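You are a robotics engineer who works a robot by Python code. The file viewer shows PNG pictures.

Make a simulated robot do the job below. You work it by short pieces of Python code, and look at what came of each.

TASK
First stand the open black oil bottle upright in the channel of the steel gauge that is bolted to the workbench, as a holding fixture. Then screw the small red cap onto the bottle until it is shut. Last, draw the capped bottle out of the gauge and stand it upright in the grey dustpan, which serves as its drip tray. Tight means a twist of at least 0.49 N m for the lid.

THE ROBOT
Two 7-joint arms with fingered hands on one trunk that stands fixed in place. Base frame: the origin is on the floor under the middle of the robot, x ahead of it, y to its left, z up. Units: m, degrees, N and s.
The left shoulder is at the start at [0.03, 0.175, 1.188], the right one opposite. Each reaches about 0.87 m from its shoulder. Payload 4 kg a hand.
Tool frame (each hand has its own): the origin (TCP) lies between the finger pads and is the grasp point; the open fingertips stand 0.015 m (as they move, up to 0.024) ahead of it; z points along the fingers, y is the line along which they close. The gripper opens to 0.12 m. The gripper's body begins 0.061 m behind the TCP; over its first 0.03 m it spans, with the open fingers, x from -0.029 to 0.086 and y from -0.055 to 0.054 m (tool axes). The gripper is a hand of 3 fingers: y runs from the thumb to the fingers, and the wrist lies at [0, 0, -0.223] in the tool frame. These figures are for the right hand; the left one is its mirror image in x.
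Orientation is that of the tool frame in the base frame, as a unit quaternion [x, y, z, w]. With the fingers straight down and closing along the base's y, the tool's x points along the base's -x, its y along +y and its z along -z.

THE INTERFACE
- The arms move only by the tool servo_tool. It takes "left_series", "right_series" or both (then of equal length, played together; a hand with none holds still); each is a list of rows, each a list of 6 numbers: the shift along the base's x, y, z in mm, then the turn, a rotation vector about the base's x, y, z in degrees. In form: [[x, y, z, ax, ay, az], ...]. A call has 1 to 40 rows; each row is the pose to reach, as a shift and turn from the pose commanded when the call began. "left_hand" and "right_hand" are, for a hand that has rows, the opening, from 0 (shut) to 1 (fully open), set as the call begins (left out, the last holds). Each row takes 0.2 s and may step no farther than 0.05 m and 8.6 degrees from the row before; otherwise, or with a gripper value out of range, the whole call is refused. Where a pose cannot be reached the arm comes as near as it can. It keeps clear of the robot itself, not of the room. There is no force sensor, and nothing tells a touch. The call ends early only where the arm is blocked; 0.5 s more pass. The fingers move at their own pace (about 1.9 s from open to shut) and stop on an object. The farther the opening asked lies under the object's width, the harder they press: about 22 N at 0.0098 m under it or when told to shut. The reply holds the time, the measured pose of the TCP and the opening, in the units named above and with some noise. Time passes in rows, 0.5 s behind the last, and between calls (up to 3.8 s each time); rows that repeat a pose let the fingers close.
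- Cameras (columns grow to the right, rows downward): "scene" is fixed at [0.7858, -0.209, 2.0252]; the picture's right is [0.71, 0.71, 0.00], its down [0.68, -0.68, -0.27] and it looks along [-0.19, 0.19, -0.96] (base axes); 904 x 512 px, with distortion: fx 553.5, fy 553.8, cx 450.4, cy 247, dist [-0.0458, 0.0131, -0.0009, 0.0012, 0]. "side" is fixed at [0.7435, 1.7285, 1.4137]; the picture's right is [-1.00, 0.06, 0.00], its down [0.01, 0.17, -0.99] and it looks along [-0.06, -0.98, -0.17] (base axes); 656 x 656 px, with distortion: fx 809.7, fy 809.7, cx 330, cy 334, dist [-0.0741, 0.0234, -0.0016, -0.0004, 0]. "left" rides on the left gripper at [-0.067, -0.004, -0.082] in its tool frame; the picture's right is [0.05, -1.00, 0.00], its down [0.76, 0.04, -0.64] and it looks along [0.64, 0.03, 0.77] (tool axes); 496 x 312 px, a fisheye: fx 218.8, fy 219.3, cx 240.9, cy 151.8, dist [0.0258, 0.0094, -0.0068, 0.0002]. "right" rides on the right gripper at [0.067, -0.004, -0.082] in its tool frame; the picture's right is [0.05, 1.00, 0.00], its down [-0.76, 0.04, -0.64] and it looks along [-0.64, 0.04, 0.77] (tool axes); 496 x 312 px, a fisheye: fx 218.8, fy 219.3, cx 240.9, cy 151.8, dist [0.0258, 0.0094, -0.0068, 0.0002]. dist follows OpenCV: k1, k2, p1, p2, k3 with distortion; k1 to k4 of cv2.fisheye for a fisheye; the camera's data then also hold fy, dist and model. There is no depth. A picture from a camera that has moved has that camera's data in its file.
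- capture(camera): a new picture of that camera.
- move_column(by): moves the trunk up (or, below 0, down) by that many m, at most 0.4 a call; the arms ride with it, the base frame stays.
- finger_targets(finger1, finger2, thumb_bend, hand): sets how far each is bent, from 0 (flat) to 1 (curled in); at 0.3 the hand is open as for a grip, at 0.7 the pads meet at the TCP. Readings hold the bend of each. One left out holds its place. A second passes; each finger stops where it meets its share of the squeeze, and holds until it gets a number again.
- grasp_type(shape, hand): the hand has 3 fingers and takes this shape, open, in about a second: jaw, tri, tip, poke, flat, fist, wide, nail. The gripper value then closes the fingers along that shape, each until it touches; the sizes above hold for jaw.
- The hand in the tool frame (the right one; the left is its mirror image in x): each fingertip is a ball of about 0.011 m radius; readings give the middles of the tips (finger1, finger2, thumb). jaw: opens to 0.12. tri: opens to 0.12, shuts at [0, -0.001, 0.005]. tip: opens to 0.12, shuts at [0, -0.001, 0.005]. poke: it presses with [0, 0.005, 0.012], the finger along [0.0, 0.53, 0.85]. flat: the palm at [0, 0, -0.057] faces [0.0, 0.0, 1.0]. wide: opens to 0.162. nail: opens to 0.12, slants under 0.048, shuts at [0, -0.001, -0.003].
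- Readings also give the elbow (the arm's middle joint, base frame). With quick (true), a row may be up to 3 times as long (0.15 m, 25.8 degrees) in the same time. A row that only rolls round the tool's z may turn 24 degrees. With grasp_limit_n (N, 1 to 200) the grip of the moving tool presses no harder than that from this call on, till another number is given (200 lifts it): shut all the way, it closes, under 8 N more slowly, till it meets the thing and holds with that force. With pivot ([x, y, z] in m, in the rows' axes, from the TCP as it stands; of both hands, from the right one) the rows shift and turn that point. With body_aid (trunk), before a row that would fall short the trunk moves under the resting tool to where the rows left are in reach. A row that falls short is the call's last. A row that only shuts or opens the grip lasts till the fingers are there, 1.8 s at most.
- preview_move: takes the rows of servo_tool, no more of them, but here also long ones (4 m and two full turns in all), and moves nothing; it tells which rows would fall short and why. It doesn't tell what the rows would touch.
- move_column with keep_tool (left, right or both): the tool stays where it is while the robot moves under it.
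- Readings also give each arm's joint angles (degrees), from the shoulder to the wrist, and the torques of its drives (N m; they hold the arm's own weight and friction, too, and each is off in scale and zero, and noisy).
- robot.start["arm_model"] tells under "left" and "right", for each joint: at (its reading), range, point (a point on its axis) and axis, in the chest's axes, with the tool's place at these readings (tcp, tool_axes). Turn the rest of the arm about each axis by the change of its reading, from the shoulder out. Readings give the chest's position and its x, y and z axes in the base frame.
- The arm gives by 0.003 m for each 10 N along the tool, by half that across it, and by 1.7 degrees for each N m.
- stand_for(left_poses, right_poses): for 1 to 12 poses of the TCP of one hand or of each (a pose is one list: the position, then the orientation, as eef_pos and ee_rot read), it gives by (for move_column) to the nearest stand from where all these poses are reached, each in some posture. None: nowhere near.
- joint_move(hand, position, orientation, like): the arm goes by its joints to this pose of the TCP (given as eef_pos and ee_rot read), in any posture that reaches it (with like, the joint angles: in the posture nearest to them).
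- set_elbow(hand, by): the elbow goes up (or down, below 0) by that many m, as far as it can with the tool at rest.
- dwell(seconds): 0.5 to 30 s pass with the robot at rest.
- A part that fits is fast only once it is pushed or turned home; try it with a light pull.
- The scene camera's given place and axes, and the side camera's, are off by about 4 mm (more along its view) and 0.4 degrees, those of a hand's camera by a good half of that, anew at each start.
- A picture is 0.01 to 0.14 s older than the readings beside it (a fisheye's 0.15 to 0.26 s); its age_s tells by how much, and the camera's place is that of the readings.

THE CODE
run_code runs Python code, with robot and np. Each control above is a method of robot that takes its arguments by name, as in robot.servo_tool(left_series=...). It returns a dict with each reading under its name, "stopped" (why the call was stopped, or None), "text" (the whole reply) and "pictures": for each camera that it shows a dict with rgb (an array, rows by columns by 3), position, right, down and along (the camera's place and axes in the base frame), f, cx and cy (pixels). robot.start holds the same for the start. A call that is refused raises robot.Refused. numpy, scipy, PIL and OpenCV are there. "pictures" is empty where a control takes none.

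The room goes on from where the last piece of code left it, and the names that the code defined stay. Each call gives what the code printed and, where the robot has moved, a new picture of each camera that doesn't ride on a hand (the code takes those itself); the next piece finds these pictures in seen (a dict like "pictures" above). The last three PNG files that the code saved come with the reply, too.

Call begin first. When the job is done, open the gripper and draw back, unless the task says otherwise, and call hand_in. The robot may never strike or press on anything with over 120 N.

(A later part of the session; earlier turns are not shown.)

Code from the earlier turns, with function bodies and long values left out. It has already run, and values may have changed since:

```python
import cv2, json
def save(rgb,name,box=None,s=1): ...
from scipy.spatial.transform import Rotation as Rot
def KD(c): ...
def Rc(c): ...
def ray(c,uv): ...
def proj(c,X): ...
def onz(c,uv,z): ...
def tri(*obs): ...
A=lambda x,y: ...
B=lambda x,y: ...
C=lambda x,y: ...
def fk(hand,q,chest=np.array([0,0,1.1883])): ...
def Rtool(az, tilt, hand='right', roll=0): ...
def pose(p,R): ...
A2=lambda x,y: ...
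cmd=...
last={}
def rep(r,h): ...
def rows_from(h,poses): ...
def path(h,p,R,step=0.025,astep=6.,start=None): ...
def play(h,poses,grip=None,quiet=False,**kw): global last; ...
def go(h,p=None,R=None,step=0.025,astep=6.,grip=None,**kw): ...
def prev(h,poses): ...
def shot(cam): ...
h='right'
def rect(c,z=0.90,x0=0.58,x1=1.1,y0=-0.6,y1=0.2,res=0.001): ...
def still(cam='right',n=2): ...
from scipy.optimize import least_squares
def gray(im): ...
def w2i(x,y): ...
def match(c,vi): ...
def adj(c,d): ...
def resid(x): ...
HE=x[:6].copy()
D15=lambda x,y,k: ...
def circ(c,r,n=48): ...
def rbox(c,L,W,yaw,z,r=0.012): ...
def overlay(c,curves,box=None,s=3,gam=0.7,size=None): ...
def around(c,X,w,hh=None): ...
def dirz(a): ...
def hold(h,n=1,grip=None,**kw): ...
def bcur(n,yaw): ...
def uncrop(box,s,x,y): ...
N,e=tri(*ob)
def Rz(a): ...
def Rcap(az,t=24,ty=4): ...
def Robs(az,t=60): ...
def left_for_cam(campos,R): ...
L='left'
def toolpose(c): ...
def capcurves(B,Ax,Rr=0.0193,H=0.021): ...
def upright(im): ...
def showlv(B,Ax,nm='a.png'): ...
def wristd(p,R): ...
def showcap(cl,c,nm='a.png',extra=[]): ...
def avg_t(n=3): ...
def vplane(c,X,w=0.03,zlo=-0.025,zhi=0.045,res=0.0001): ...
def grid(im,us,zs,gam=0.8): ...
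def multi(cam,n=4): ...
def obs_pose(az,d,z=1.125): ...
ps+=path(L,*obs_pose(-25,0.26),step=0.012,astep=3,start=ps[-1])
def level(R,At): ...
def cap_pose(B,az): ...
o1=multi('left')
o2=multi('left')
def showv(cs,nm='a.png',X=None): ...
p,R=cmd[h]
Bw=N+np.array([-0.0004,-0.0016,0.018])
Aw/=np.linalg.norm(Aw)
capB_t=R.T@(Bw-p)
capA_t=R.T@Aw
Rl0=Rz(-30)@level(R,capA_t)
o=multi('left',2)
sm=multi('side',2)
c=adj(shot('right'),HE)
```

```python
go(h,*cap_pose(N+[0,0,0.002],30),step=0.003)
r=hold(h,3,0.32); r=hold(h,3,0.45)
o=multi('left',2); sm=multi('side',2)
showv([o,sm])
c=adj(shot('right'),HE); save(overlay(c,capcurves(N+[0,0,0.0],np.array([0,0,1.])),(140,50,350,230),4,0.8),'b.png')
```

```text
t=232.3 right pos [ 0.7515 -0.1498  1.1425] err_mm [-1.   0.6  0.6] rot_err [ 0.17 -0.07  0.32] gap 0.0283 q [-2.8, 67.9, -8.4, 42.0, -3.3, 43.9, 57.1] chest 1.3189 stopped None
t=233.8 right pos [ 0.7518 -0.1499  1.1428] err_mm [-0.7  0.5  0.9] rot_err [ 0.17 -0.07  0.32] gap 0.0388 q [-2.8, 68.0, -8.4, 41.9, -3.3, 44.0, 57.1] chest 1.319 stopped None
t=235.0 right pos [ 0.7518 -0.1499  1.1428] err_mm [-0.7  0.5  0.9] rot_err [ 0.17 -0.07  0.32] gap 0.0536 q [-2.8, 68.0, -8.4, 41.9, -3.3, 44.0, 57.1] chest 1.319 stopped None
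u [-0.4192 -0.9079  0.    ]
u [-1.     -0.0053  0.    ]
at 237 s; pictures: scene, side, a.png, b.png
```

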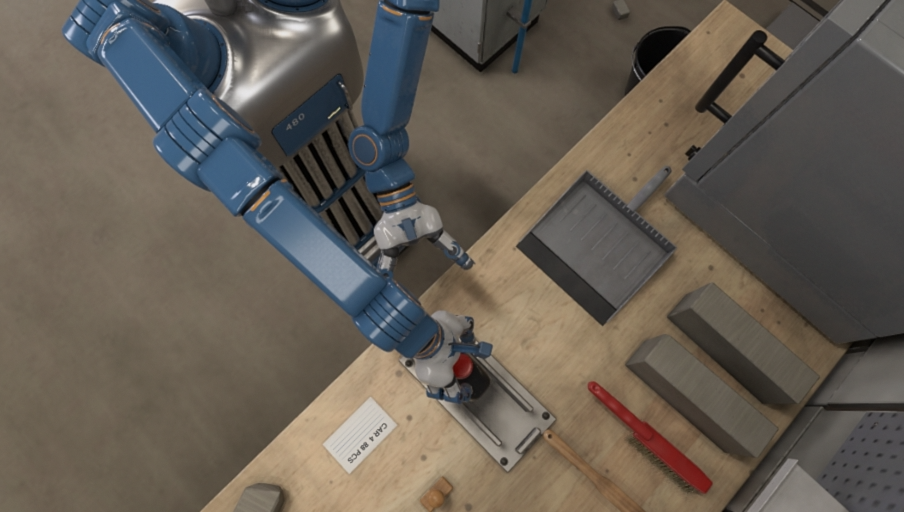

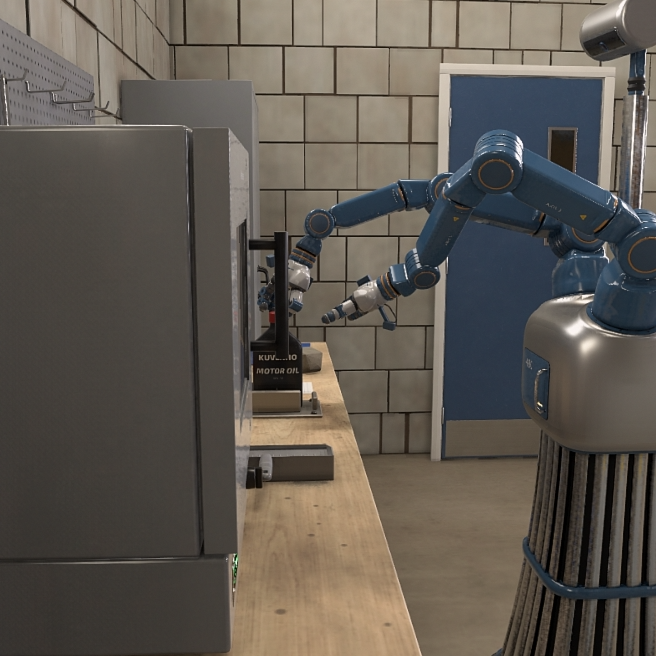

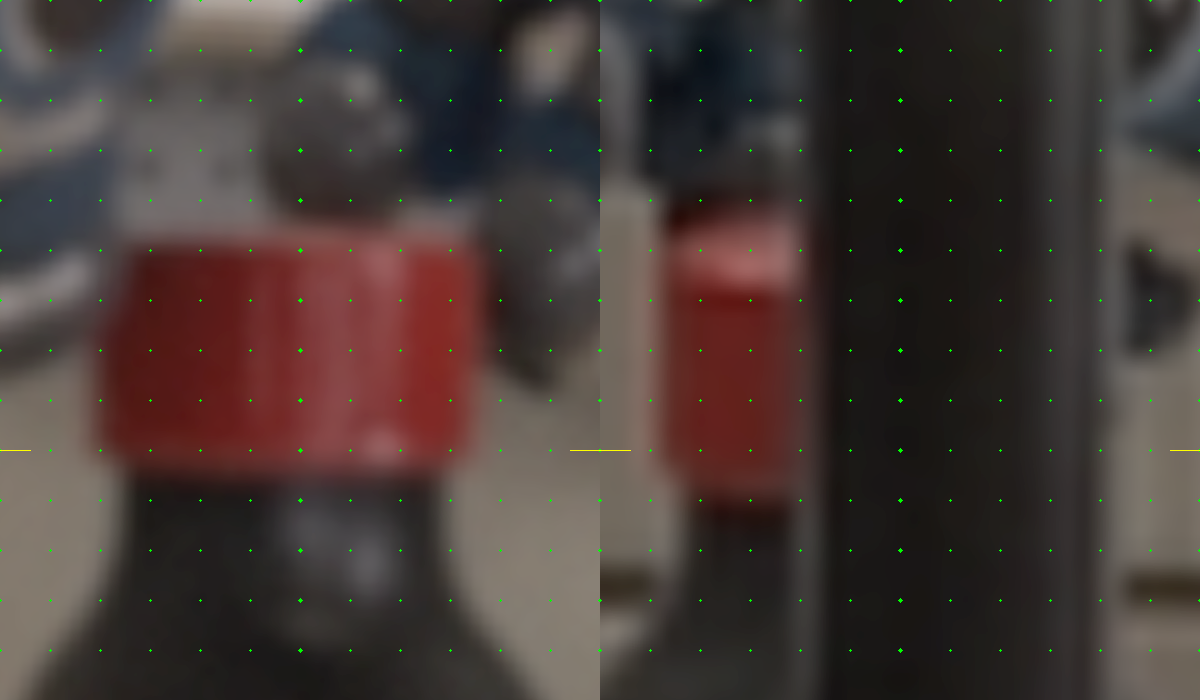

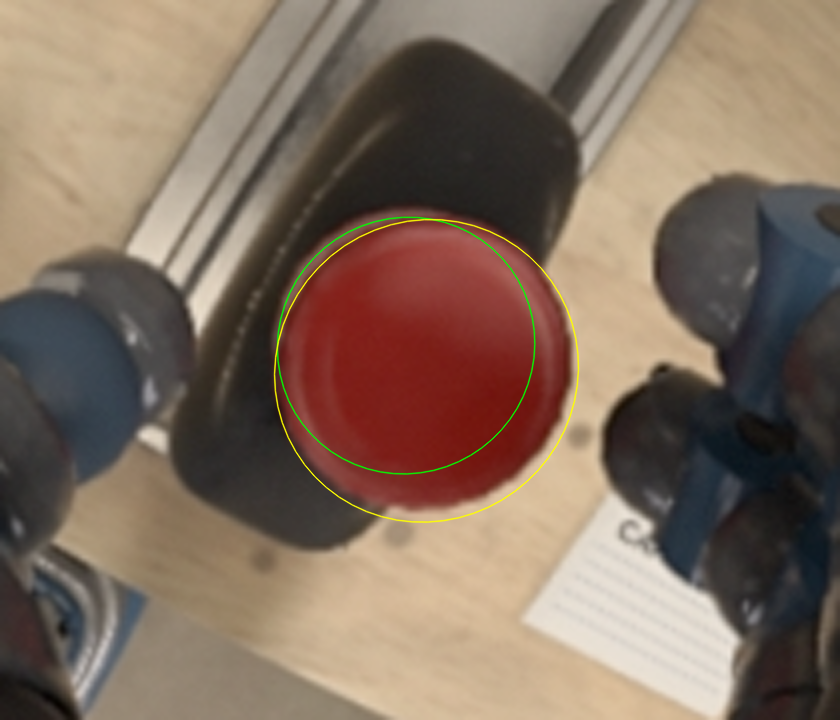

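```python
Cc=np.array([0.7540,-0.1541,1.1235])
ctool=np.array([0,0.0018,0.0042])
def gp(az,C=None,t=27,ty=1.5):
    C=Cc if C is None else C
    R=Rcap(az,t,ty); return np.array(C)-R@ctool,R
for az in (36,33,5,-24,-28): print(az,round(wristd(*gp(az)),4),end='; ')
print()
def arc(a0,a1,z0=0,z1=0,da=3.):
    n=int(np.ceil(abs(a1-a0)/da)); return [gp(a0+(a1-a0)*i/n,Cc+[0,0,z0+(z1-z0)*i/n]) for i in range(1,n+1)]
def brief(r,tag=''):
    p=np.array(r['right_eef_pos']);R=Rot.from_quat(r['right_ee_rot']).as_matrix()
    e=Rot.from_matrix(R@cmd[h][1].T).as_rotvec(degrees=True)
    print(tag,'err',np.round((p-cmd[h][0])*1000,1),'rot',np.round(e,2),'gap',r['right_finger_gap'],'tq',r['right_joint torques'],'tips',np.round(np.array(r['right_fingertips'])*1000,1).tolist(),r['stopped'] or '')
r=go(h,*gp(33),step=0.005,astep=2,quiet=True); brief(r,'open')
c0=adj(still(),HE)
r=hold(h,2,0.36,quiet=True,grasp_limit_n=200)
r=hold(h,6,0.0,quiet=True,grasp_limit_n=200); r=robot.dwell(seconds=1.0); brief(r,'grip')
c1=adj(still(),HE); o1=multi('left',2)
for a0,a1 in ((33,23),(23,8),(8,-8),(-8,-24)):
    r=play(h,arc(a0,a1,-0.0005-0.0005*(33-a0)/57,-0.0005-0.0005*(33-a1)/57),quiet=True); brief(r,a1)
    if abs(r['right_joint torques'][6])>0.75: break
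c2=adj(still(),HE); o2=multi('left',2)
showv([o1,o2])
save(np.hstack([overlay(k,[],(140,30,350,230),2.7,0.8) for k in (c0,c1,c2)]),'b.png')
```

```text
36 0.6362; 33 0.6332; 5 0.6199; -24 0.6355; -28 0.6398; 
open err [-0.2  1.1  0.2] rot [-0.12 -0.11  0.08] gap 0.0532 tq [-7.51, -19.55, 1.7, -6.65, 0.25, -0.53, 0.0] tips [[15.1, 38.4, 5.1], [-15.2, 36.7, 5.1], [-0.5, -38.9, 3.3]] 
grip err [1.1 0.7 1.2] rot [-0.01 -0.08  0.1 ] gap 0.03 tq [-7.81, -19.56, 1.38, -6.57, 0.15, -0.69, 0.05] tips [[16.4, 24.5, 5.4], [-15.5, 26.0, 5.2], [0.2, -27.8, 2.4]] 
23 err [-0.   0.4  1.1] rot [ 0.15  0.05 -0.17] gap 0.0299 tq [-8.11, -19.21, 1.4, -6.78, 0.16, -0.71, 0.05] tips [[15.3, 23.8, 4.9], [-15.5, 26.0, 5.2], [0.2, -27.8, 2.4]] 
8 err [-0.5 -0.   0.8] rot [ 0.07 -0.02 -0.09] gap 0.0299 tq [-8.34, -19.49, 0.95, -7.84, 0.03, -1.15, 0.08] tips [[15.3, 23.8, 4.9], [-15.1, 24.8, 4.6], [0.2, -27.8, 2.4]] 
-8 err [-1.2  0.8  0.6] rot [0.13 0.23 0.  ] gap 0.0299 tq [-9.02, -19.79, -0.47, -8.09, -0.15, -1.08, 0.15] tips [[15.3, 23.8, 4.9], [-15.3, 25.5, 5.1], [0.2, -27.8, 2.4]] 
-24 err [-1.7 -0.   0.5] rot [0.14 0.29 0.14] gap 0.0299 tq [-8.97, -19.43, -0.62, -7.31, -0.29, -0.57, 0.16] tips [[15.4, 24.6, 4.5], [-15.3, 25.5, 5.1], [0.2, -27.8, 2.4]] 
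u [-0.419 -0.908  0.   ]
u [-0.4188 -0.9081  0.    ]
at 253 s; pictures: scene, side, a.png, b.png
```

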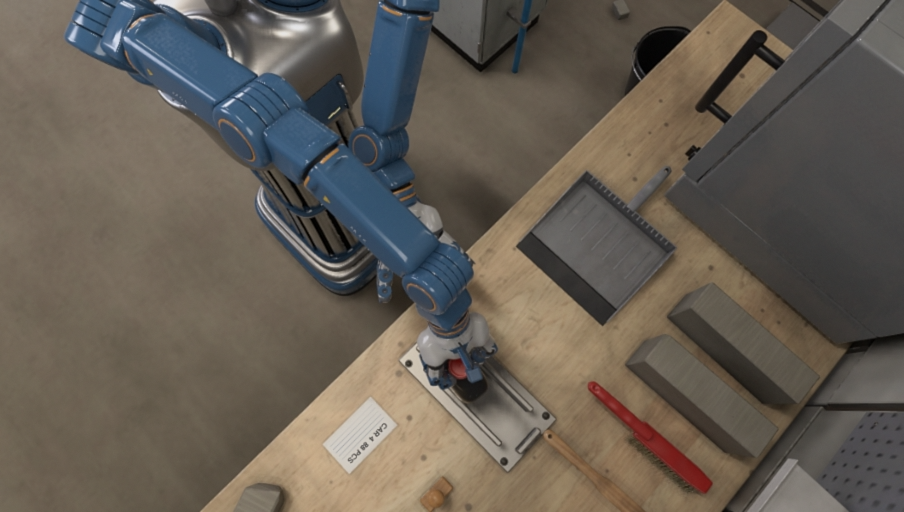

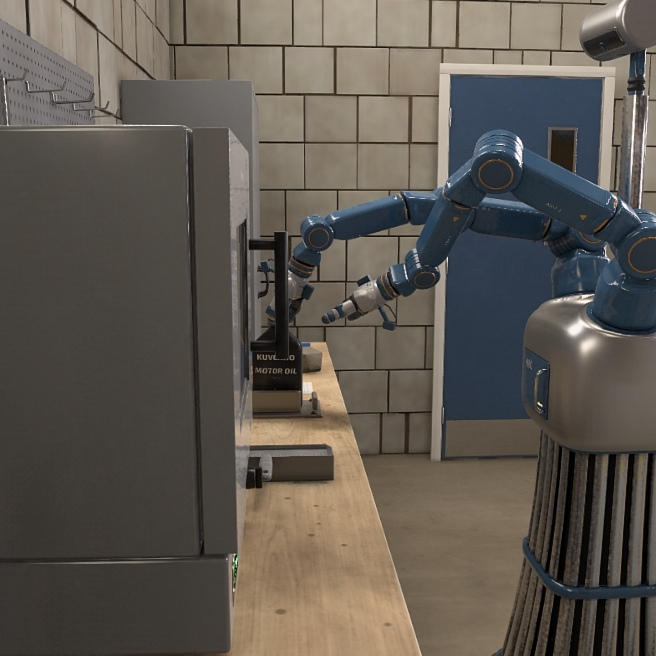

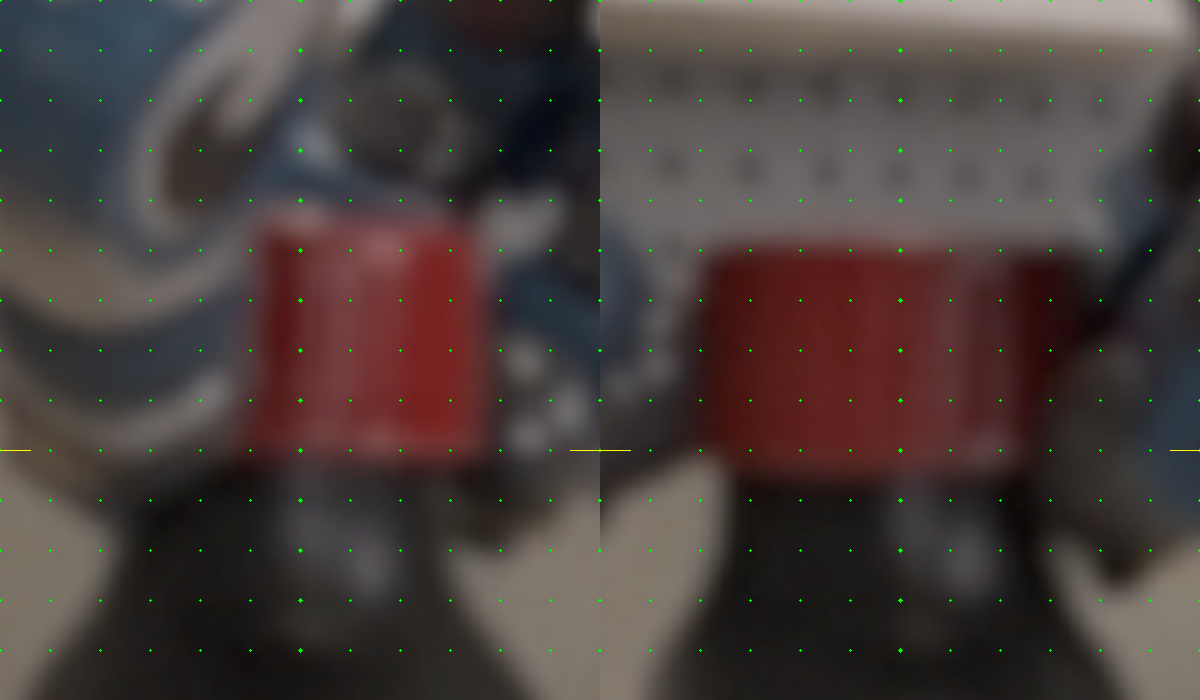

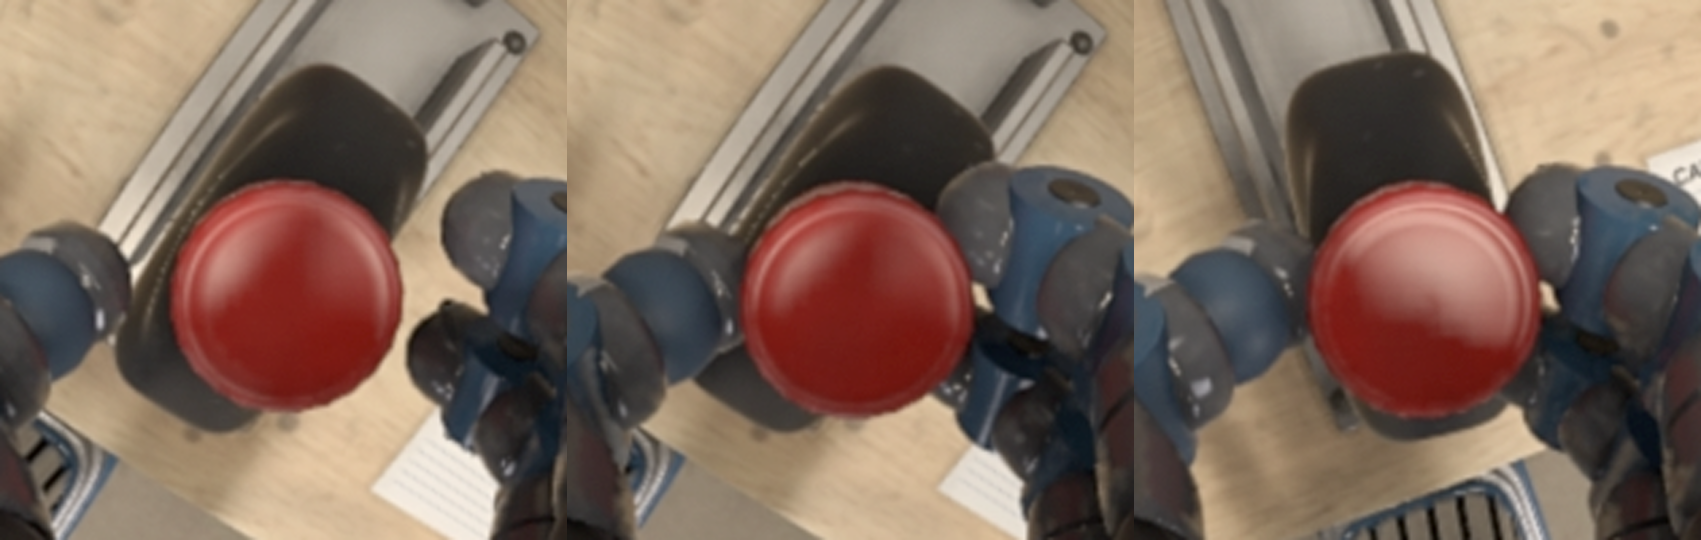

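```python
def redness(im):
    f=im.astype(np.float32); return (f[...,0]-f[...,1])/(f[...,0]+f[...,1]+20)
def fitcap(c,ztop,C0,dbg=False):
    # horizontal resample at the cap's top, radial edge search
    a=np.radians(np.arange(0,360,5)); rr=np.arange(0.012,0.026,0.0001); C=np.array(C0[:2]).copy()
    red=redness(c['rgb'])
    for it in range(3):
        X=np.stack([C[0]+np.outer(np.cos(a),rr),C[1]+np.outer(np.sin(a),rr),np.full((len(a),len(rr)),ztop-0.001)],-1)
        uv=proj(c,X.reshape(-1,3)).reshape(len(a),len(rr),2).astype(np.float32)
        pr=cv2.remap(red,uv[...,0],uv[...,1],cv2.INTER_LINEAR); pts=[]
        for k in range(len(a)):
            ins=np.median(pr[k,40:58]); out=np.median(pr[k,-25:]); th=(ins+out)/2
            idx=np.where(pr[k,45:]<th)[0]
            if len(idx) and ins-out>0.1: pts.append(X[k,45+idx[0],:2])
        pts=np.array(pts)
        s=least_squares(lambda x:(np.linalg.norm(pts-x[:2],axis=1)-x[2])*1000,[C[0],C[1],0.0193],loss='cauchy',f_scale=0.3,x_scale=0.001)
        C=s.x[:2]
    return s.x
def capheight(o,C):
    im,u,us,zs=vplane(o,[C[0],C[1],N[2]]); rd=redness(im); col=rd[:,200:330].mean(1); th=0.5*np.percentile(col,80)
    k=np.where(col>th)[0]; nk=cv2.cvtColor(im,cv2.COLOR_RGB2GRAY)
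    return round(zs[k[0]]*1000,1),round(zs[k[-1]]*1000,1)
print('before',fitcap(c0,1.1355,Cc),capheight(o,Cc))
r=hold(h,2,0.45,quiet=True); brief(r,'open')
o=multi('left',2); c=adj(still(),HE); f1=fitcap(c,1.135,Cc); print(f1,capheight(o,Cc))
r=play(h,arc(-24,5,-0.001,-0.001,5),quiet=True); c2=adj(still(),HE); f2=fitcap(c2,1.135,Cc); print(f2)
r=play(h,arc(5,33,-0.001,-0.001,5),quiet=True); c3=adj(still(),HE); f3=fitcap(c3,1.135,Cc); print(f3)
showv([o])
save(np.hstack([overlay(k,[circ([f[0],f[1],1.134],f[2])],(140,0,350,230),2.7,0.8) for k,f in ((c,f1),(c2,f2),(c3,f3))]),'b.png')
```

```text
before [ 0.7548 -0.1531  0.0198] (np.float64(20.9), np.float64(-3.0))
open err [-1.4  0.5  0.8] rot [0.12 0.18 0.15] gap 0.0542 tq [-8.37, -19.08, -1.06, -6.79, -0.28, -0.49, 0.04] tips [[15.1, 38.0, 5.4], [-16.6, 37.2, 4.9], [0.5, -38.7, 2.5]] 
[ 0.7537 -0.1569  0.0195] (np.float64(20.4), np.float64(-3.2))
[ 0.7541 -0.1553  0.0195]
[ 0.754  -0.155   0.0195]
u [-0.4192 -0.9079  0.    ]
at 260 s; pictures: scene, side, a.png, b.png
```

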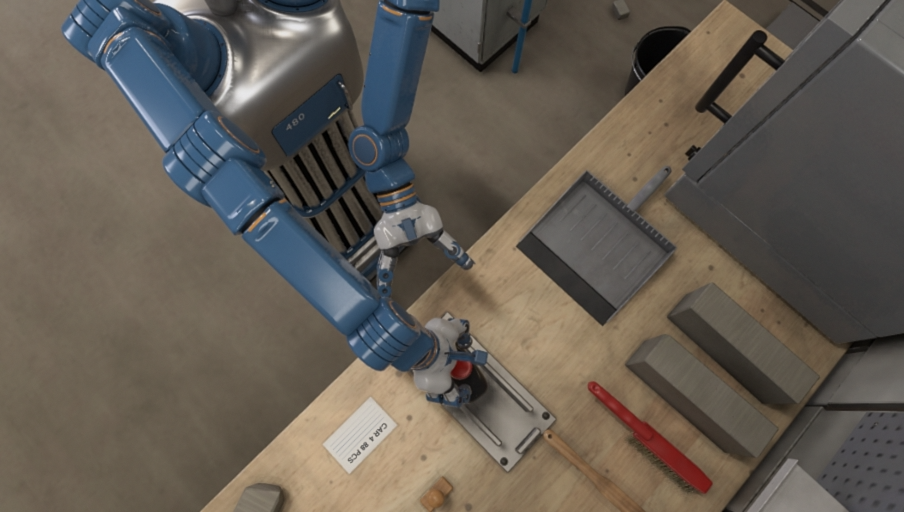

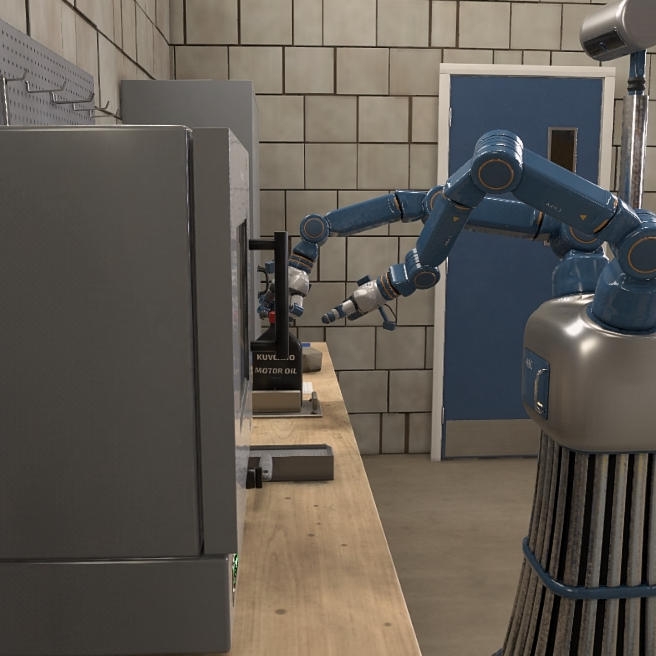

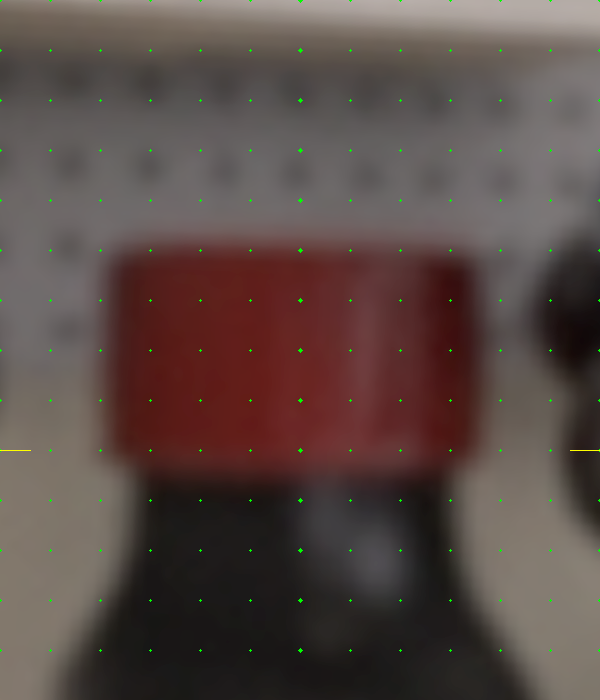

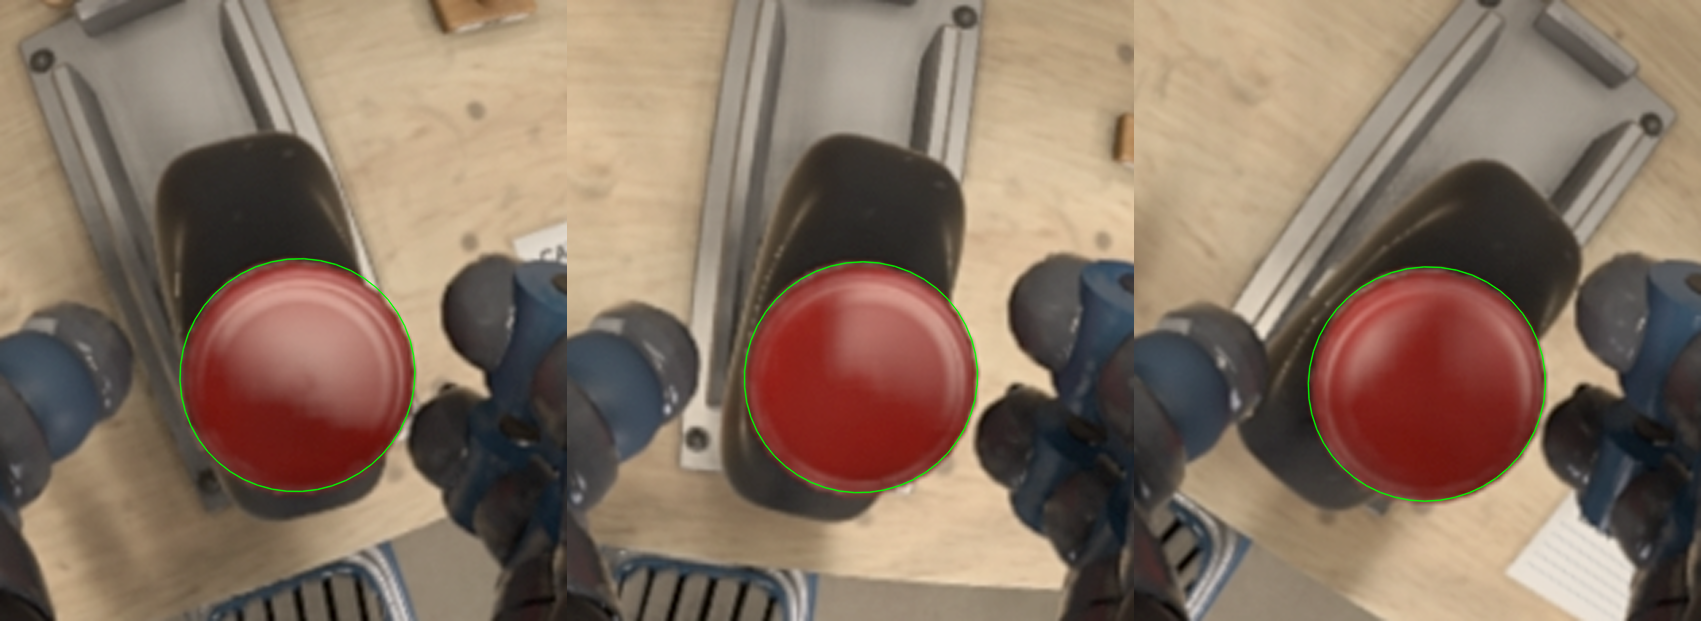

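```python
total=57
def stroke(a0=33,a1=-24,nseg=4,lim=0.62,dy=0.0):
    global total,Cc
    r=go(h,*gp(a0),step=0.004,astep=2,quiet=True); brief(r,'open')
    r=hold(h,2,0.36,quiet=True)
    r=hold(h,6,0.0,quiet=True,grasp_limit_n=200); r=robot.dwell(seconds=1.0); brief(r,'grip')
    As=np.linspace(a0,a1,nseg+1); C0=Cc.copy(); aend=a0
    for k in range(nseg):
        Cc=C0+[0,dy*(k+1)/nseg,0]
        r=play(h,arc(As[k],As[k+1],-0.0008-0.0005*k/nseg,-0.0008-0.0005*(k+1)/nseg),quiet=True); total+=As[k]-As[k+1]; aend=As[k+1]
        brief(r,f'az {aend:.0f} total {total:.0f}')
        if r['right_joint torques'][6]>lim or r['stopped']: return aend,True
    return aend,False
def release(aend,a0=33):
    global Cc,ztop
    r=hold(h,2,0.45,quiet=True); brief(r,'released')
    o=multi('left',2); c=adj(still(),HE); f1=fitcap(c,ztop,Cc); hh=capheight(o,Cc)
    r=play(h,arc(aend,a0,-0.0008,-0.0004,5),quiet=True); c3=adj(still(),HE); f3=fitcap(c3,ztop,Cc)
    print('centre',f1,f3,'height',hh)
    Cc[:2]=0.35*f1[:2]+0.65*f3[:2]; dz=(np.mean(hh)-8.95)/1000; Cc[2]=1.1235+dz; ztop=1.1355+dz
    return o,c,c3
ztop=1.135; Cc=np.array([0.754,-0.1553,1.123])
os_=[];cs_=[]
for k in range(2):
    ae,tight=stroke()
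    if tight: break
    o,c,c3=release(ae); os_.append(o); cs_.append(c)
if os_:
    showv(os_); save(np.hstack([overlay(k,[],(140,0,350,230),2.7,0.8) for k in cs_]),'b.png')
```

```text
open err [ 1.7 -0.5  0.5] rot [ 0.2  -0.02  0.16] gap 0.0539 tq [-8.51, -19.64, 1.95, -6.68, 0.28, -0.47, 0.04] tips [[15.1, 38.0, 5.4], [-16.6, 37.2, 4.9], [0.5, -38.7, 2.5]] 
grip err [0.3 1.5 0.7] rot [ 0.09 -0.05  0.13] gap 0.0312 tq [-8.53, -20.92, 1.76, -7.43, 0.44, -0.52, 0.1] tips [[15.6, 23.6, 5.0], [-15.9, 23.9, 4.9], [-0.4, -28.0, 2.9]] 
az 19 total 71 err [-2.1  0.7  0.8] rot [-0.01  0.16  0.19] gap 0.0309 tq [-8.57, -19.64, 1.03, -6.28, 0.15, -0.51, 0.1] tips [[15.7, 23.9, 3.5], [-15.6, 23.5, 5.3], [-0.4, -28.0, 2.9]] 
az 4 total 86 err [ 0.3 -0.9  1.2] rot [ 0.16 -0.14  0.13] gap 0.0313 tq [-7.36, -18.96, -0.2, -5.88, -0.23, -0.54, 0.1] tips [[14.6, 23.7, 4.3], [-15.6, 23.5, 5.3], [-0.4, -28.0, 2.9]] 
az -10 total 100 err [-0.8  0.7  1.9] rot [0.02 0.06 0.19] gap 0.0315 tq [-7.99, -19.11, -0.5, -6.78, -0.07, -0.29, 0.08] tips [[14.6, 23.7, 4.3], [-15.6, 23.5, 5.3], [-0.4, -28.0, 2.9]] 
az -24 total 114 err [-0.2  0.8  0.7] rot [-0.17  0.01  0.22] gap 0.0315 tq [-8.13, -19.59, -1.11, -7.13, -0.34, -0.52, 0.12] tips [[14.6, 23.7, 4.3], [-16.3, 23.5, 4.3], [-0.4, -28.0, 2.9]] 
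released err [0.2 0.5 0.5] rot [-0.22 -0.09  0.34] gap 0.0535 tq [-8.21, -19.32, -1.22, -6.78, -0.27, -0.55, 0.05] tips [[16.4, 37.1, 4.5], [-15.2, 37.3, 4.9], [-0.3, -38.5, 3.2]] 
centre [ 0.7552 -0.1541  0.0193] [ 0.7565 -0.1535  0.0194] height (np.float64(20.0), np.float64(-3.8))
open err [ 0.1 -1.9  1.1] rot [-0.15 -0.1  -0.3 ] gap 0.0535 tq [-7.95, -19.36, 2.01, -6.77, 0.3, -0.53, -0.02] tips [[16.4, 37.1, 4.5], [-15.2, 37.3, 4.9], [-0.3, -38.5, 3.2]] 
grip err [-0.5 -0.3  0.2] rot [-0.32 -0.03 -0.21] gap 0.0302 tq [-8.26, -20.75, 1.22, -7.3, 0.24, -0.78, 0.12] tips [[15.6, 24.0, 5.1], [-16.1, 24.1, 4.6], [0.4, -27.8, 2.8]] 
az 19 total 128 err [-0.4 -0.2  0.1] rot [-0.18  0.13 -0.08] gap 0.0299 tq [-7.75, -20.55, 0.89, -7.2, -0.07, -0.92, 0.03] tips [[15.6, 24.0, 5.1], [-16.1, 24.1, 4.6], [0.4, -27.8, 2.8]] 
az 4 total 142 err [-0.9 -0.9  0.3] rot [-0.21  0.07  0.16] gap 0.0304 tq [-8.89, -21.12, 0.3, -7.95, -0.09, -1.12, 0.12] tips [[16.2, 23.8, 4.2], [-15.6, 25.1, 5.7], [0.4, -27.8, 2.8]] 
az -10 total 157 err [-0.9  0.2  0.3] rot [-0.09  0.06  0.16] gap 0.0299 tq [-9.41, -21.55, -0.5, -8.33, -0.2, -0.93, 0.15] tips [[15.7, 24.1, 4.7], [-16.4, 24.0, 5.0], [0.4, -27.8, 2.8]] 
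az -24 total 171 err [-1.3  0.3  0.4] rot [-0.05  0.47  0.1 ] gap 0.0296 tq [-8.44, -21.68, -1.31, -8.12, -0.54, -0.64, 0.09] tips [[15.7, 24.1, 4.7], [-16.4, 24.0, 5.0], [0.4, -27.8, 2.8]] 
released err [-1.5 -0.4  0.1] rot [0.01 0.2  0.12] gap 0.0542 tq [-9.12, -19.51, -1.03, -6.59, -0.3, -0.58, -0.01] tips [[14.8, 37.1, 4.6], [-15.4, 36.1, 5.1], [0.4, -39.4, 2.7]] 
centre [ 0.7569 -0.1512  0.0194] [ 0.7565 -0.1502  0.0196] height (np.float64(19.5), np.float64(-4.6))
u [-0.4192 -0.9079  0.    ]
u [-0.4193 -0.9078  0.    ]
at 296 s; pictures: scene, side, a.png, b.png
```

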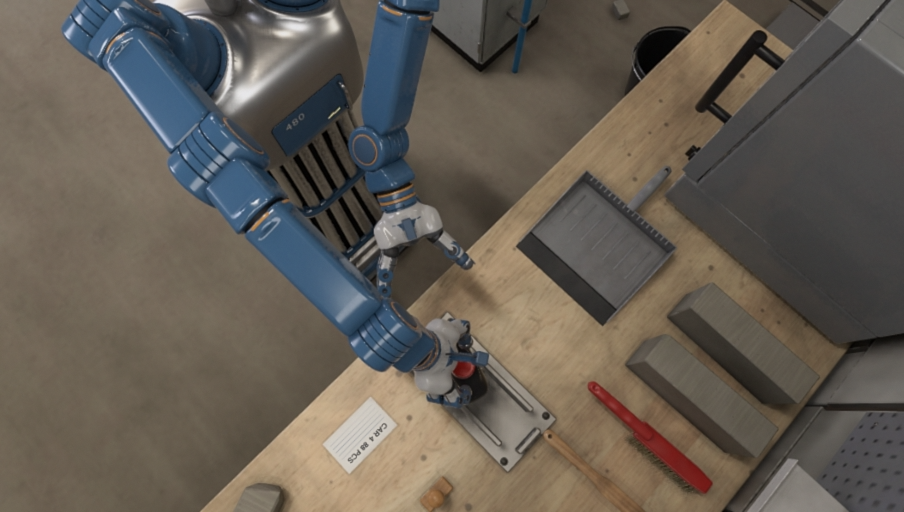

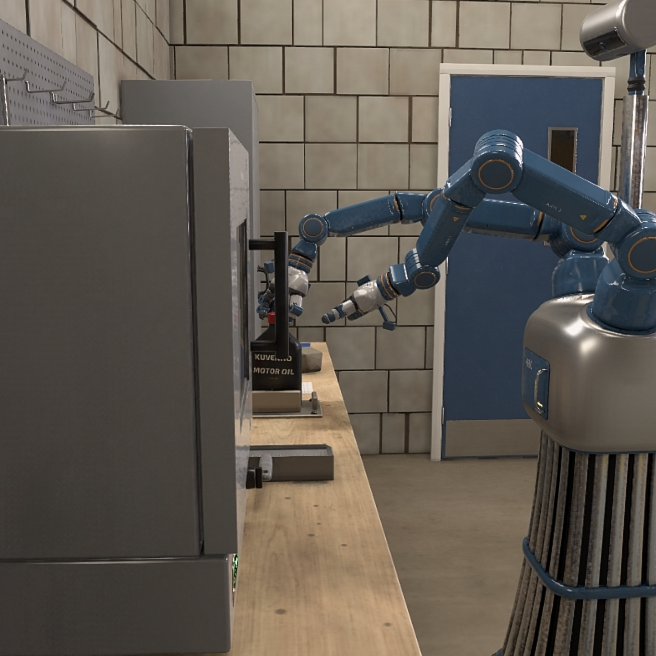

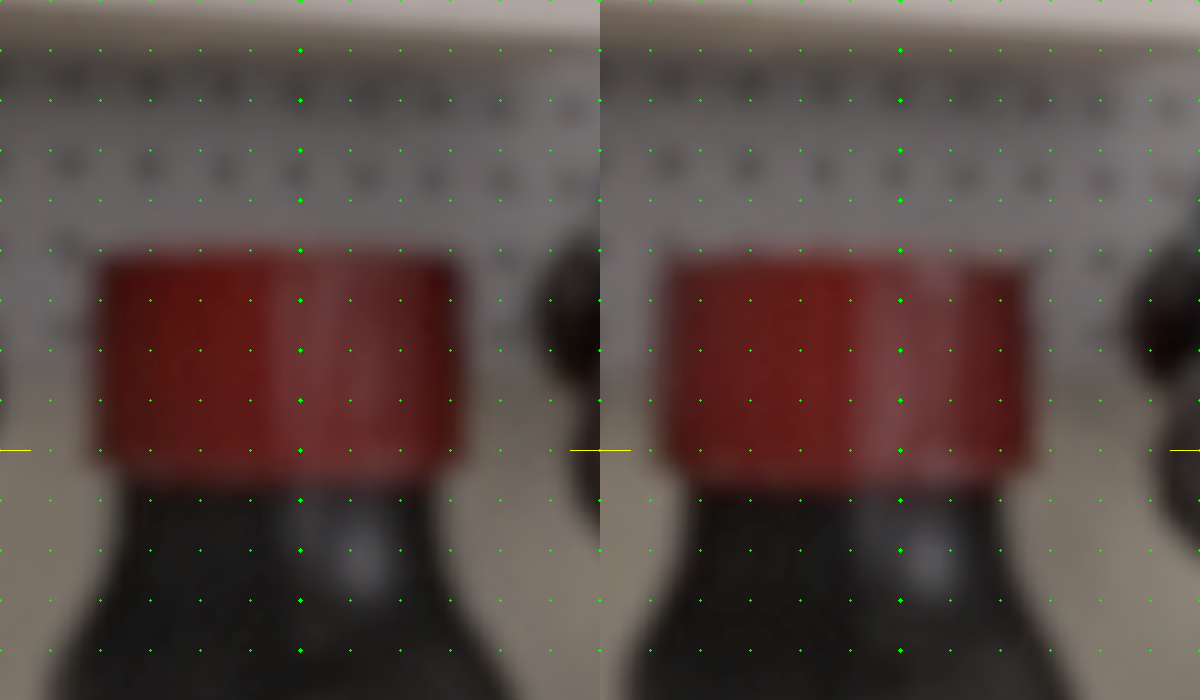

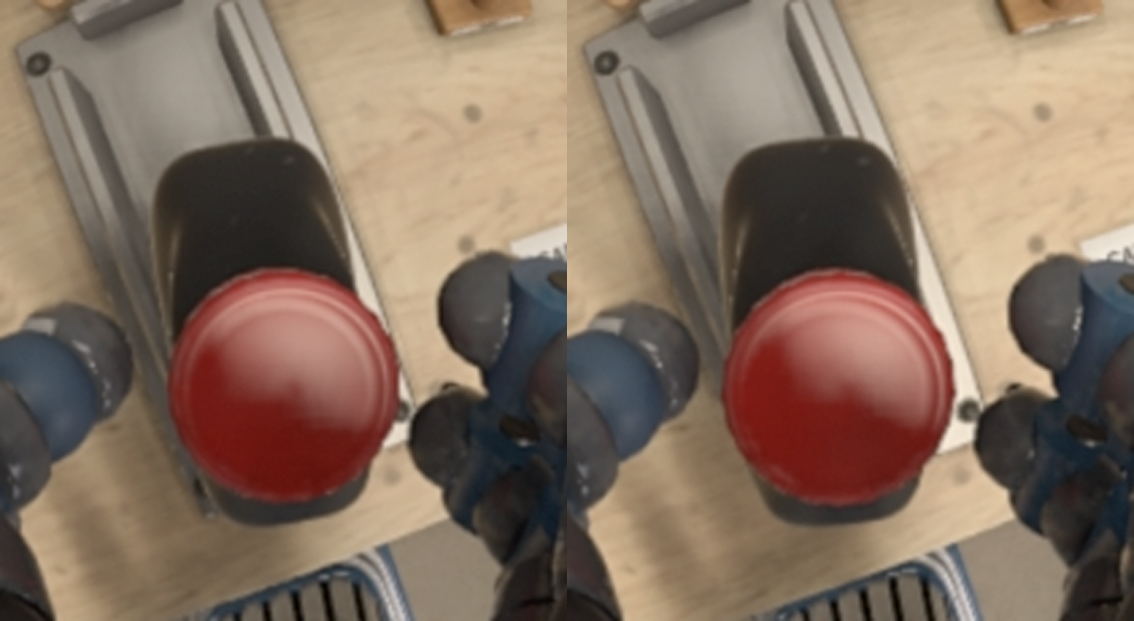

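```python
os_=[];cs_=[]
for k in range(3):
    ae,tight=stroke(nseg=6,lim=0.4)
    if tight: break
    o,c,c3=release(ae); os_.append(o); cs_.append(c)
if tight: os_.append(multi('left',2)); cs_.append(adj(still(),HE))
showv(os_); save(np.hstack([overlay(k,[],(140,0,350,230),2.7,0.8) for k in cs_]),'b.png')
```

```text
open err [-0.9 -0.9  0.6] rot [ 0.04  0.31 -0.1 ] gap 0.0542 tq [-8.49, -19.66, 1.73, -6.51, 0.26, -0.52, 0.11] tips [[14.8, 37.1, 4.6], [-15.4, 36.1, 5.1], [0.4, -39.4, 2.7]] 
grip err [-1.7 -1.6 -0.1] rot [-0.06  0.28 -0.12] gap 0.0328 tq [-9.38, -21.78, 1.95, -7.98, 0.46, -0.81, 0.05] tips [[15.8, 25.0, 3.7], [-16.0, 25.4, 4.4], [-0.1, -26.5, 1.7]] 
az 24 total 180 err [-1.   0.2  0.7] rot [-0.02  0.35  0.26] gap 0.0314 tq [-8.74, -20.62, 1.21, -7.88, 0.17, -0.87, 0.12] tips [[15.8, 25.0, 3.7], [-14.8, 25.4, 3.7], [-0.4, -27.6, 3.0]] 
az 14 total 190 err [-0.  -0.1  1.5] rot [0.02 0.16 0.41] gap 0.0312 tq [-8.65, -21.18, 0.59, -8.58, -0.03, -1.33, 0.15] tips [[15.8, 25.0, 3.7], [-14.8, 25.4, 3.7], [-0.4, -27.6, 3.0]] 
az 4 total 200 err [1.  0.  0.3] rot [-0.08  0.21  0.07] gap 0.0312 tq [-8.01, -21.1, -0.22, -7.33, -0.18, -1.04, 0.08] tips [[15.8, 25.0, 3.7], [-14.8, 25.4, 3.7], [-0.4, -27.6, 3.0]] 
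az -5 total 209 err [1.  0.  0.2] rot [0.1  0.31 0.06] gap 0.0312 tq [-8.77, -19.85, -0.61, -7.51, -0.27, -0.71, 0.12] tips [[15.8, 25.0, 3.7], [-14.8, 25.4, 3.7], [-0.4, -27.6, 3.0]] 
az -14 total 218 err [ 0.8 -0.6  0.3] rot [-0.09  0.23  0.04] gap 0.0312 tq [-8.14, -20.09, -1.39, -7.94, -0.43, -0.71, 0.14] tips [[15.8, 25.0, 3.7], [-14.8, 25.4, 3.7], [-0.4, -27.6, 3.0]] 
az -24 total 228 err [-0.6  0.5  1.3] rot [0.12 0.06 0.05] gap 0.0311 tq [-8.49, -18.17, -0.94, -5.53, -0.06, -0.21, 0.17] tips [[15.8, 25.0, 3.7], [-14.8, 25.4, 3.7], [-0.4, -27.6, 3.0]] 
released err [-1.5  0.5  0.3] rot [0.12 0.06 0.05] gap 0.0536 tq [-7.74, -19.76, -0.51, -6.46, -0.29, -0.51, 0.06] tips [[14.7, 38.0, 4.4], [-15.0, 38.0, 5.5], [0.4, -38.4, 2.6]] 
centre [ 0.7562 -0.1512  0.0193] [ 0.7583 -0.1505  0.0195] height (np.float64(18.8), np.float64(-5.3))
open err [0.  1.2 1.1] rot [-0.26  0.25 -0.31] gap 0.0536 tq [-8.06, -19.21, 2.0, -7.04, 0.23, -0.41, 0.05] tips [[14.7, 38.0, 4.4], [-15.0, 38.0, 5.5], [0.4, -38.4, 2.6]] 
grip err [-0.3  1.   0.1] rot [-0.26  0.25 -0.31] gap 0.0336 tq [-8.52, -20.35, 1.78, -6.48, 0.42, -0.45, 0.09] tips [[16.5, 23.2, 4.2], [-15.8, 25.0, 4.6], [-0.5, -29.2, 2.0]] 
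az 24 total 238 err [-0.5  1.1  0.6] rot [-0.14  0.35  0.21] gap 0.033 tq [-8.49, -18.62, 1.68, -5.62, 0.32, -0.41, 0.11] tips [[15.8, 22.9, 3.8], [-15.2, 25.2, 4.0], [0.0, -28.3, 2.0]] 
az 14 total 247 err [ 0.8 -0.9  0.5] rot [-0.08  0.25 -0.19] gap 0.0329 tq [-8.54, -18.22, 1.36, -6.2, 0.15, -0.61, 0.12] tips [[15.8, 22.9, 3.8], [-15.2, 25.2, 4.0], [0.0, -28.3, 2.0]] 
az 4 total 256 err [-0.5  0.   1.1] rot [-0.05  0.1  -0.04] gap 0.0329 tq [-9.08, -17.14, 1.18, -5.76, 0.3, -0.16, 0.16] tips [[15.8, 22.9, 3.8], [-15.2, 25.2, 4.0], [0.0, -28.3, 2.0]] 
az -5 total 266 err [-0.7  1.   0.7] rot [-0.27 -0.04  0.09] gap 0.0329 tq [-8.19, -17.54, 0.64, -5.84, 0.13, -0.4, 0.17] tips [[15.8, 22.9, 3.8], [-14.2, 23.6, 4.0], [0.0, -28.3, 2.0]] 
az -14 total 276 err [-1.   0.5  1.1] rot [0.12 0.35 0.21] gap 0.0329 tq [-8.64, -19.16, -0.3, -6.63, -0.01, -0.64, 0.06] tips [[15.2, 23.5, 4.6], [-15.3, 25.0, 4.3], [-0.5, -28.1, 2.4]] 
az -24 total 285 err [-1.5 -0.8  1.7] rot [-0.    0.43 -0.14] gap 0.0328 tq [-8.58, -19.02, -0.45, -6.22, -0.12, -0.69, 0.07] tips [[15.2, 23.0, 4.3], [-14.6, 23.6, 4.3], [-0.5, -28.1, 2.4]] 
released err [ 0.1 -1.6 -0.7] rot [-0.03  0.32 -0.13] gap 0.0557 tq [-8.47, -19.48, -0.37, -7.06, -0.23, -0.51, 0.04] tips [[15.3, 38.2, 4.7], [-15.2, 38.0, 4.4], [0.0, -38.5, 3.4]] 
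centre [ 0.756  -0.1513  0.0192] [ 0.7579 -0.1513  0.0194] height (np.float64(18.0), np.float64(-6.2))
open err [-0.6 -0.9  0.4] rot [0.09 0.07 0.03] gap 0.0557 tq [-8.12, -19.7, 1.82, -6.81, 0.26, -0.46, 0.05] tips [[14.8, 36.6, 3.9], [-15.2, 38.0, 4.4], [0.0, -38.5, 3.4]] 
grip err [ 0.6 -1.7  0.3] rot [-0.1   0.13  0.22] gap 0.0306 tq [-8.95, -21.85, 1.99, -7.71, 0.49, -0.71, 0.11] tips [[15.2, 23.5, 5.5], [-16.3, 24.2, 5.2], [0.0, -28.9, 3.4]] 
az 24 total 294 err [-0.7 -0.3  0.7] rot [-0.01 -0.11  0.11] gap 0.0306 tq [-8.75, -20.38, 2.18, -7.24, 0.33, -0.73, 0.18] tips [[17.0, 23.3, 5.8], [-14.7, 24.4, 5.1], [-0.1, -27.7, 2.5]] 
az 14 total 304 err [-0.6 -1.1  1.1] rot [-0.05  0.24  0.65] gap 0.0301 tq [-8.54, -22.34, 1.22, -9.38, 0.22, -1.34, 0.31] tips [[17.3, 23.2, 4.5], [-14.2, 24.6, 4.4], [-0.1, -27.7, 2.5]] 
az 4 total 314 err [-0.8 -0.8  0.7] rot [ 0.02 -0.03  0.69] gap 0.0306 tq [-8.42, -22.42, 0.21, -9.55, 0.07, -1.42, 0.39] tips [[17.7, 21.9, 4.9], [-13.3, 26.1, 5.1], [0.5, -27.6, 2.1]] 
az -5 total 323 err [-0.5  0.1  0.2] rot [-0.45  0.12  0.87] gap 0.0304 tq [-8.88, -21.73, 0.16, -8.38, 0.11, -1.0, 0.5] tips [[17.7, 21.9, 4.9], [-13.4, 26.2, 5.9], [-0.5, -26.3, 2.2]] 
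u [-0.4192 -0.9079  0.    ]
u [-0.4189 -0.9081  0.    ]
u [-0.4196 -0.9077  0.    ]
at 346 s; pictures: scene, side, a.png, b.png
```

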